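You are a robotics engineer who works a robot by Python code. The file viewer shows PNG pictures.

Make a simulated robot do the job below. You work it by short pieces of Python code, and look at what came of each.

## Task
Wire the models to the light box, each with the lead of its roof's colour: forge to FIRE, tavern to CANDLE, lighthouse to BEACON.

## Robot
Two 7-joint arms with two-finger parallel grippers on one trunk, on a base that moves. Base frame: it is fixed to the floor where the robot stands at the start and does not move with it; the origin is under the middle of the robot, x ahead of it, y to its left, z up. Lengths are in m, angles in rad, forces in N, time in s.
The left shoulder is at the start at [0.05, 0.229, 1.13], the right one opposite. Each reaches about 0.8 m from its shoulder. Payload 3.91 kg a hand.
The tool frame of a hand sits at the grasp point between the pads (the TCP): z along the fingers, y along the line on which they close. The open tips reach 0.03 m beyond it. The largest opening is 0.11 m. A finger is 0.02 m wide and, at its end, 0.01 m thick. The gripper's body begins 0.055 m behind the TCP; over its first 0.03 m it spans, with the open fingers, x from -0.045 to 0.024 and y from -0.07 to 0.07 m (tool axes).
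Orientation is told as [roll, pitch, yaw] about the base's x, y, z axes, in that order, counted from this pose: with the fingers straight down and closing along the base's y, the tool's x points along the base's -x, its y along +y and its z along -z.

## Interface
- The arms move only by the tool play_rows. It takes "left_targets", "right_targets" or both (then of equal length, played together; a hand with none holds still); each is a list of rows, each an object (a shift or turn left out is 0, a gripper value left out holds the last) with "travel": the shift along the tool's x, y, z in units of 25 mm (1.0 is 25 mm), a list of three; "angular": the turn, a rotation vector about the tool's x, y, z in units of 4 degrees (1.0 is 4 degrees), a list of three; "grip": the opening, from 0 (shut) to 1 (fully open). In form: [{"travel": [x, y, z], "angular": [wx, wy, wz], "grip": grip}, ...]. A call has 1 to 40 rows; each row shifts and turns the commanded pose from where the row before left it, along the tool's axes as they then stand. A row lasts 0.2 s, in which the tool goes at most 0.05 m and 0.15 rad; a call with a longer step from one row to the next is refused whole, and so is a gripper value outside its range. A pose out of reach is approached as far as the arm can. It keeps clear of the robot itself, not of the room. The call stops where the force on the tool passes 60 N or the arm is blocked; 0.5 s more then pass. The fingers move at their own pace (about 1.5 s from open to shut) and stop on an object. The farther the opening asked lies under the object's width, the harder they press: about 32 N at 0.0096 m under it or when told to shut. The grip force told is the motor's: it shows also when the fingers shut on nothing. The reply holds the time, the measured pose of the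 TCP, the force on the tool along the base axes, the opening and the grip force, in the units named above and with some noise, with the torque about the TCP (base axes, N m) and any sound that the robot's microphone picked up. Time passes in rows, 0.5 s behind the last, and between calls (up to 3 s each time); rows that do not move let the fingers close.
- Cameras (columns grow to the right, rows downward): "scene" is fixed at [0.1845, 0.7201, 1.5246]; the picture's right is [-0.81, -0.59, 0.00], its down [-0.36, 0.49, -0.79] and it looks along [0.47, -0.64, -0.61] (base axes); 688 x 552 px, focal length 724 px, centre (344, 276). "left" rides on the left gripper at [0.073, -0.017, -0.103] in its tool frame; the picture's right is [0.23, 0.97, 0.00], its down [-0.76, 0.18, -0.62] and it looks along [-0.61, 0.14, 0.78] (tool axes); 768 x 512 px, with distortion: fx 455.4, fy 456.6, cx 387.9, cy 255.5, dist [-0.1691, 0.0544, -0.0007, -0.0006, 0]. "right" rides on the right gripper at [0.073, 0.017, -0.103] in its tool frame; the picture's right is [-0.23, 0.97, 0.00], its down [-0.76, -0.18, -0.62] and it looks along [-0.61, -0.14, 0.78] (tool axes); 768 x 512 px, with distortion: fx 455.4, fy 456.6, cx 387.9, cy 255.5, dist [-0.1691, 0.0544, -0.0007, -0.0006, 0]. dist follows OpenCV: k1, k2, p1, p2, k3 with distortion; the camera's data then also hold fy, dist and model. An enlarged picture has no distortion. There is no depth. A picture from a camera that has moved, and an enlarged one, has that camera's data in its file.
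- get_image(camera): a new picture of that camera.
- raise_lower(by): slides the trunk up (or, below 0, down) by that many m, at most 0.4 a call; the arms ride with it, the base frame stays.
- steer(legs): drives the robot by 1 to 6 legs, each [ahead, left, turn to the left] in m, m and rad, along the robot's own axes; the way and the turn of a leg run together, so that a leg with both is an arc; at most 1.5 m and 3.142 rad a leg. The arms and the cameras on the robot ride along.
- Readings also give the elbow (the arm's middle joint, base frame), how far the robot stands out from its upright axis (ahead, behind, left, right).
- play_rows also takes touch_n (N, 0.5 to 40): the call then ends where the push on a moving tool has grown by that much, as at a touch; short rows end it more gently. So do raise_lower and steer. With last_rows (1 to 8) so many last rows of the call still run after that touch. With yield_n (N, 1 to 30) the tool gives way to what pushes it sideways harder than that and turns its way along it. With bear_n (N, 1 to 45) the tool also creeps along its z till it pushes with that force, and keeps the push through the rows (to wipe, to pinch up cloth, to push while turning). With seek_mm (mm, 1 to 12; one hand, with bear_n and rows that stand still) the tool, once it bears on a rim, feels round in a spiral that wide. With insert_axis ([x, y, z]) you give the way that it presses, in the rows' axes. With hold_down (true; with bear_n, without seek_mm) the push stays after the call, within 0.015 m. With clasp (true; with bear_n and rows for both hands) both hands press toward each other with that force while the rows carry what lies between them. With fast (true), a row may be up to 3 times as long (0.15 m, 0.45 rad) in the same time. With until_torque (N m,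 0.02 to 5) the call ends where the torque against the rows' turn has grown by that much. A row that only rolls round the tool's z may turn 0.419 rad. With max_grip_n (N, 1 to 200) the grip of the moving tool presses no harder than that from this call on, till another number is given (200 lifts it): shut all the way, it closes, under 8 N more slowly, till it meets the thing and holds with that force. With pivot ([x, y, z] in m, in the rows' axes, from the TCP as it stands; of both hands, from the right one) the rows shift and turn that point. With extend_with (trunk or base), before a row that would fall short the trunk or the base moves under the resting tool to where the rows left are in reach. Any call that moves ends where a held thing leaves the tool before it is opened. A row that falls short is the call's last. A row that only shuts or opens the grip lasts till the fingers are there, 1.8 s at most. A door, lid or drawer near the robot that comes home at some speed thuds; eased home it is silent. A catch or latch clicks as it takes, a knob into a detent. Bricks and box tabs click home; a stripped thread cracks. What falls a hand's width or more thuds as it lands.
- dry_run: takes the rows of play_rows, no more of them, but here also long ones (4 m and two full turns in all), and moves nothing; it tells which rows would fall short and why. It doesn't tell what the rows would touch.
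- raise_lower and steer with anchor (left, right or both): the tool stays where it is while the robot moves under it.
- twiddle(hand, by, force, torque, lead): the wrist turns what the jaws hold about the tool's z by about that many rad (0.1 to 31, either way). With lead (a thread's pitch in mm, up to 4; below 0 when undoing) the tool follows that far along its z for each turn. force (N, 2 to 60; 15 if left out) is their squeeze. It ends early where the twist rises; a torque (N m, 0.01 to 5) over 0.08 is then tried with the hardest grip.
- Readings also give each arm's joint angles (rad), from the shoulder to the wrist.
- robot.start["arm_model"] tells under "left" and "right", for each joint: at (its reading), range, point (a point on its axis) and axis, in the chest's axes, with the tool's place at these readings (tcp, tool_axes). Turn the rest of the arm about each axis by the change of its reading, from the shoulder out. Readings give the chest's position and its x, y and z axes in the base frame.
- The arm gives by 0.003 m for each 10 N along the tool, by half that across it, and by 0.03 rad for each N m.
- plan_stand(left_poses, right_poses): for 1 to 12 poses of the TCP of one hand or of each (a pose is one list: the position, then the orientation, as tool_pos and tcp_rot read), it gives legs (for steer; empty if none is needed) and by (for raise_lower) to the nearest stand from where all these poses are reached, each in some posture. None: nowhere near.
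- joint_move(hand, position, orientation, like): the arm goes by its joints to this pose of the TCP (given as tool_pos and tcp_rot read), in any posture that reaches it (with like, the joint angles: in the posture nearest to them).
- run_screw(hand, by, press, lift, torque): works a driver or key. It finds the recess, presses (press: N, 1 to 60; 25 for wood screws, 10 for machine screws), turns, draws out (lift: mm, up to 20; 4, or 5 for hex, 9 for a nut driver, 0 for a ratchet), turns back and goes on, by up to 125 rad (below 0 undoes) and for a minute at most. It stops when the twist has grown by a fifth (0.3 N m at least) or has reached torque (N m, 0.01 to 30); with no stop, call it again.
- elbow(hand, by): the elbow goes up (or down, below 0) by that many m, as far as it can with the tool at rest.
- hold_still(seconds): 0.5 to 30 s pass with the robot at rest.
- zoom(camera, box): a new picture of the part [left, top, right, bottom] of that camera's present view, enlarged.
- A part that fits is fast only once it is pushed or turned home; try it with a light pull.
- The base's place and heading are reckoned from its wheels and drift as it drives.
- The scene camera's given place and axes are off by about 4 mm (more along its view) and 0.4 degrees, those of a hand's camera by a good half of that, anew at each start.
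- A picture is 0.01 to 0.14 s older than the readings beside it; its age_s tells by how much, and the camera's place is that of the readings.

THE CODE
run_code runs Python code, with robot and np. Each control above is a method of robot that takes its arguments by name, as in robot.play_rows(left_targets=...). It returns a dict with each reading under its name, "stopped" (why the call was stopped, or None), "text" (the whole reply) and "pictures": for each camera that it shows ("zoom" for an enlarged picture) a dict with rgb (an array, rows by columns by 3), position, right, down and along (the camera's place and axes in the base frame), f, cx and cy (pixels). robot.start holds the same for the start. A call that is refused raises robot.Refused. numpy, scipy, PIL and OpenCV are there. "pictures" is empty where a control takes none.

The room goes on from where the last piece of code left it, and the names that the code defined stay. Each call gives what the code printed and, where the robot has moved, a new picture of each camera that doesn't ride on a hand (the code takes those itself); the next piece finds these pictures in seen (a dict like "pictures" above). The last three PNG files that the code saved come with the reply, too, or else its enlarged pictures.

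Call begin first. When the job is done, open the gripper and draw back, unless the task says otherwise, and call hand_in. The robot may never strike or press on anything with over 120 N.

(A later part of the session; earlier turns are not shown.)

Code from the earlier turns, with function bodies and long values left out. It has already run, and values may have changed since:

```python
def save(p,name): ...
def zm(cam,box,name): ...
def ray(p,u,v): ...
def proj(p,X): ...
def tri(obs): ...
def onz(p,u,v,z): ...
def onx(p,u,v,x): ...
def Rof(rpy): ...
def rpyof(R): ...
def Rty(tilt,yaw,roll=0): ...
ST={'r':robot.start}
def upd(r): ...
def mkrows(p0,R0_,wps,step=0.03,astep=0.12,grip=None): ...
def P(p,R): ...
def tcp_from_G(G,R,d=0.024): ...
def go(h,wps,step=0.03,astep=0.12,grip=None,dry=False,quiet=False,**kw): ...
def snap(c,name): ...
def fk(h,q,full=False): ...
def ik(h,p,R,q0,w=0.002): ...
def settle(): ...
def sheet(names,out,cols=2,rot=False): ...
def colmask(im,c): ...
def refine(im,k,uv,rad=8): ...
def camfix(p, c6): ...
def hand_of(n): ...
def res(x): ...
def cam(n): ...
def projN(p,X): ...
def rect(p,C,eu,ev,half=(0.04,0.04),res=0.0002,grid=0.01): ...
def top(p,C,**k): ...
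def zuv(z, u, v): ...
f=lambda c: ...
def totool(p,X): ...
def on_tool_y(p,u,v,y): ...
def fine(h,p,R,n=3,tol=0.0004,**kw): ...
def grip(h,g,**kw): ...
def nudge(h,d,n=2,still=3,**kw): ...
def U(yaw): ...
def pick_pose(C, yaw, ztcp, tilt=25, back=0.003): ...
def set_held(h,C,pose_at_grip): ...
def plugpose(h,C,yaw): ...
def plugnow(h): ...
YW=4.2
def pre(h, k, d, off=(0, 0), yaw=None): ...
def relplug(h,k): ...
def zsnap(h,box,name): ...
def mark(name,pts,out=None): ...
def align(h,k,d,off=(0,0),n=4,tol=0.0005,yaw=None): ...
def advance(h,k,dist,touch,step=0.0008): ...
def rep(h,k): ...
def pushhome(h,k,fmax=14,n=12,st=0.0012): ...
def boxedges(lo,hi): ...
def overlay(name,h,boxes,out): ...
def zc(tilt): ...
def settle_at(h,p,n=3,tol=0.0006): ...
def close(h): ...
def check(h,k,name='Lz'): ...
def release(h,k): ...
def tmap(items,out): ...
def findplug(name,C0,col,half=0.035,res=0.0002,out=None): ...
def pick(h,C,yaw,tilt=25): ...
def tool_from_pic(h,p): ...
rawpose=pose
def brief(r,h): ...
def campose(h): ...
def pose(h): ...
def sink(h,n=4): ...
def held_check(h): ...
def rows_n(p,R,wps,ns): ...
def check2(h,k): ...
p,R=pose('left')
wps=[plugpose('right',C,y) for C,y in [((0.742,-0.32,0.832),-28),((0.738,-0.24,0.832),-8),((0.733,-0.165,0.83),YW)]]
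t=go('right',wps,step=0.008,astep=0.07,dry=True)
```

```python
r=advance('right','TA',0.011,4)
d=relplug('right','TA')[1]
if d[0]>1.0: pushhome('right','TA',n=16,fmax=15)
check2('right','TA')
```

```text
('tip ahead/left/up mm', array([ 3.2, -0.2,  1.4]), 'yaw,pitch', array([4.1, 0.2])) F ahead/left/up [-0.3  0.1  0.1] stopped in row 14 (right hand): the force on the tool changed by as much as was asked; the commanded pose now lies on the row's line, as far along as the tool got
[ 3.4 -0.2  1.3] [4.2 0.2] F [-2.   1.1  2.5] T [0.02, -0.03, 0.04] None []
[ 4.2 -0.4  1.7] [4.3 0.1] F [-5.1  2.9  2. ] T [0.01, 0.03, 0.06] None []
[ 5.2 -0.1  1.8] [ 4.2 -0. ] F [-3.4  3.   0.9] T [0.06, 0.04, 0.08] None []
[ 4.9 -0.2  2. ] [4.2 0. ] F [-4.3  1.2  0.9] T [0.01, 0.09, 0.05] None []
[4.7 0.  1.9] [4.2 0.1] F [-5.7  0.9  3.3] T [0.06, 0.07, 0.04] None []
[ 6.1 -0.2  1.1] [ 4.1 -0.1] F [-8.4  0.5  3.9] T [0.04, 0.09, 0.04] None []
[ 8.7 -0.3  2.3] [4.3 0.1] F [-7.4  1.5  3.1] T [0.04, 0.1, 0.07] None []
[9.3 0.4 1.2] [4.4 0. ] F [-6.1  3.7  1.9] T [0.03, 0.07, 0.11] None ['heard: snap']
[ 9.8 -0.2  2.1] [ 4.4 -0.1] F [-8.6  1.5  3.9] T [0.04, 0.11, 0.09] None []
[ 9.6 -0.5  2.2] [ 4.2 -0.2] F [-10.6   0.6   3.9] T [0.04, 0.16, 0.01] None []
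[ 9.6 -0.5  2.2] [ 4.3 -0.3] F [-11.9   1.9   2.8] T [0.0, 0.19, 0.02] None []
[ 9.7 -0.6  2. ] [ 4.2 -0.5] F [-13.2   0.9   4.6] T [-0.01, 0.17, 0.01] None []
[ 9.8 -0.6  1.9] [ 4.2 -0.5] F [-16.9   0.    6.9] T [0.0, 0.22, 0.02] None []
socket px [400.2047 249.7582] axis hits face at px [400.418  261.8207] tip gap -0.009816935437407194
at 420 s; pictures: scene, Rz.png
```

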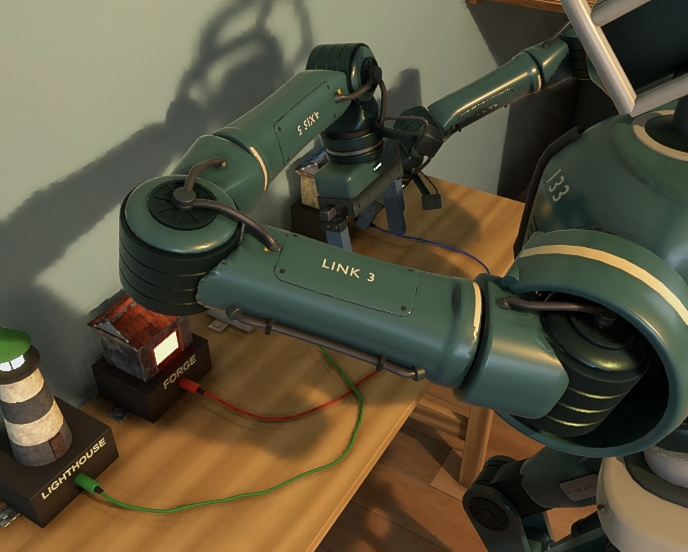

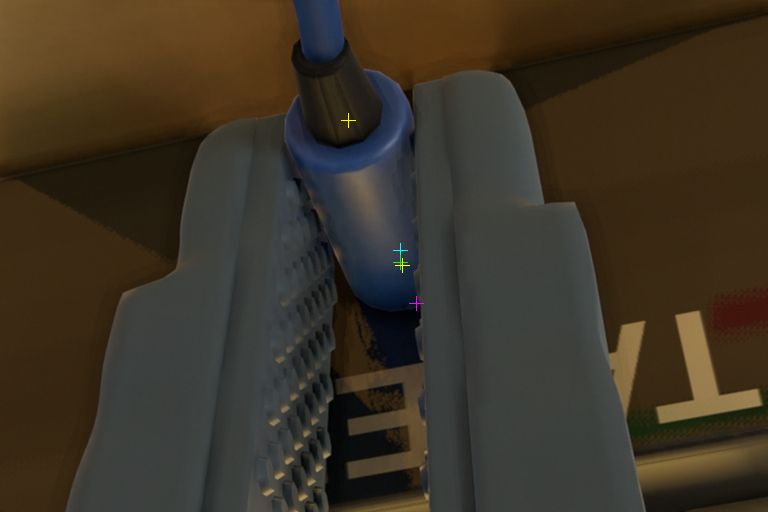

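```python
release('right','TA')
p,R=pose('right')
go('right',[(p+[-0.05,0,0.06],R)])
go('right',[((0.56,-0.14,1.05),Rty(-12,5))],grip=1.0);settle();snap('right','Ra')
go('left',[((0.52,0.36,1.10),Rty(0,5))])
go('right',[((0.53,-0.16,1.12),Rty(0,5))])
r=upd(robot.steer(legs=[[-0.22,0,0]]));print(r['stopped'],r['robot x, y, heading'])
r=upd(robot.hold_still(seconds=3));print([l for l in r['text'].split('\n') if 'heard' in l])
zsnap('scene',[180,120,400,345],'F1');zsnap('scene',[0,260,260,530],'F2')
```

```text
[ 9.8 -0.6  1.9] [ 4.2 -0.4] F [-13.4   0.6   7. ] T [-0.02, 0.19, 0.04] None []
[ 9.5 -0.7  2. ] [ 4.3 -0.2] F [-8.8  1.4  3.9] T [0.01, 0.18, 0.03] None []
[ 9.6 -0.2  1.3] [4.3 0.1] F [-4.6  3.   2.1] T [0.05, 0.07, 0.05] None []
[ 9.8 -0.8  1.3] [4.4 0.3] F [-2.1  2.3  1.3] T [0.1, 0.07, 0.06] None []
right pos [ 0.7545 -0.1645  0.8497] rpy [  0.2 -25.4   4.3] F [-0.5, 1.1, -0.1] gap 0.0258 gf 0.0 stopped None
right pos [ 0.7358 -0.1656  0.8855] rpy [  0.2 -25.3   4.3] F [0.3, 0.3, -0.7] gap 0.0258 gf 0.0 stopped None
right pos [ 0.6865 -0.1656  0.9442] rpy [  0.2 -25.3   4.2] F [0.4, 0.2, 0.1] gap 0.0258 gf 0.0 stopped None
right pos [ 0.559  -0.1397  1.0493] rpy [-0.1 12.1  4.8] F [0.3, -0.4, 0.5] gap 0.11 gf 0.1 stopped None
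left pos [0.5204 0.36   1.1007] rpy [-0.1  0.   5. ] F [0.3, -0.3, 0.2] gap 0.1098 gf 0.0 stopped None
right pos [ 0.5308 -0.1585  1.1205] rpy [-0.1 -0.1  4.9] F [-1.0, -0.4, -0.5] gap 0.11 gf 0.0 stopped None
None [0.0226, 0.0437, 0.082]
[]
at 439 s; pictures: scene, Ra.png, F1.png, F2.png
```

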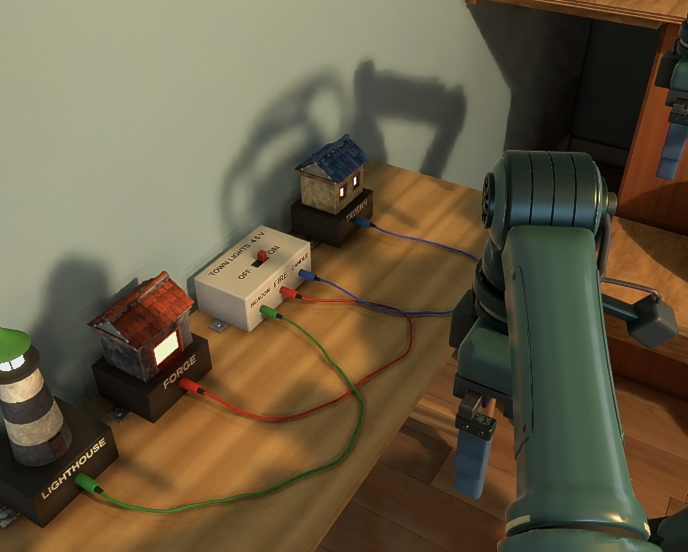

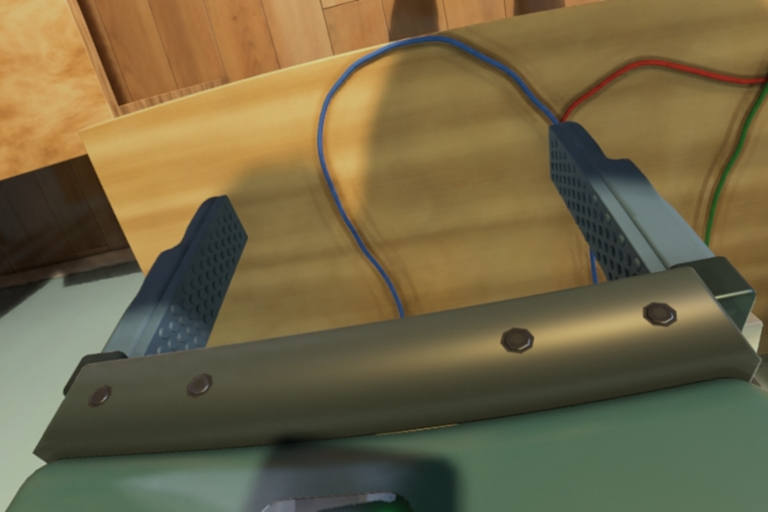

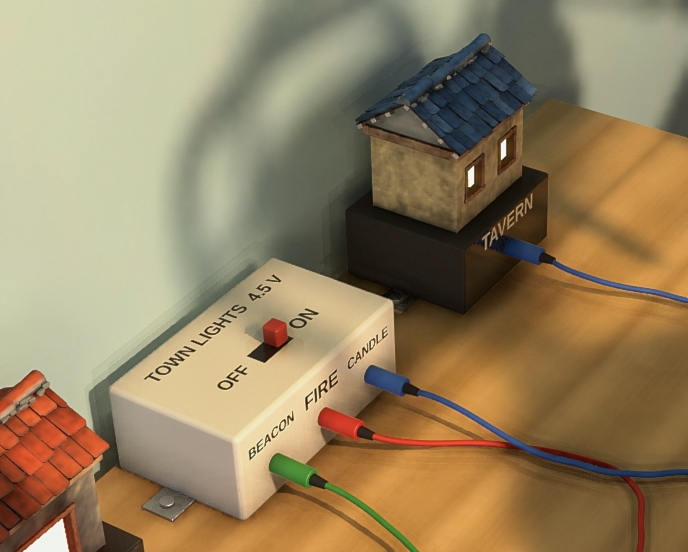

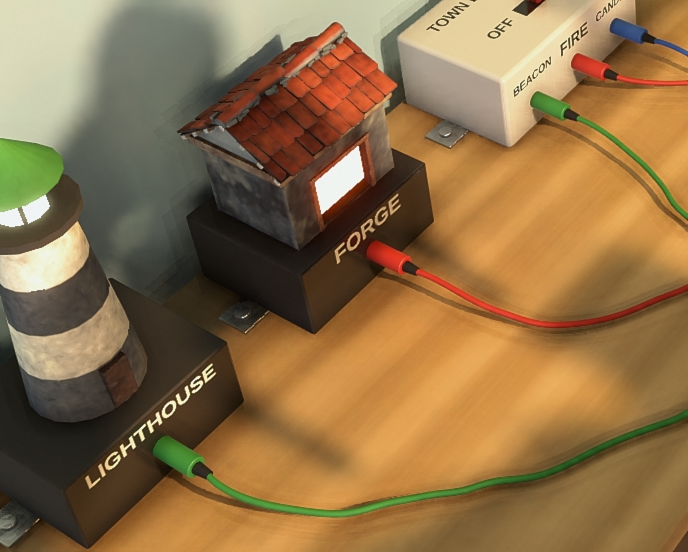

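Request:
hand_in()

```text
Handed in.
```

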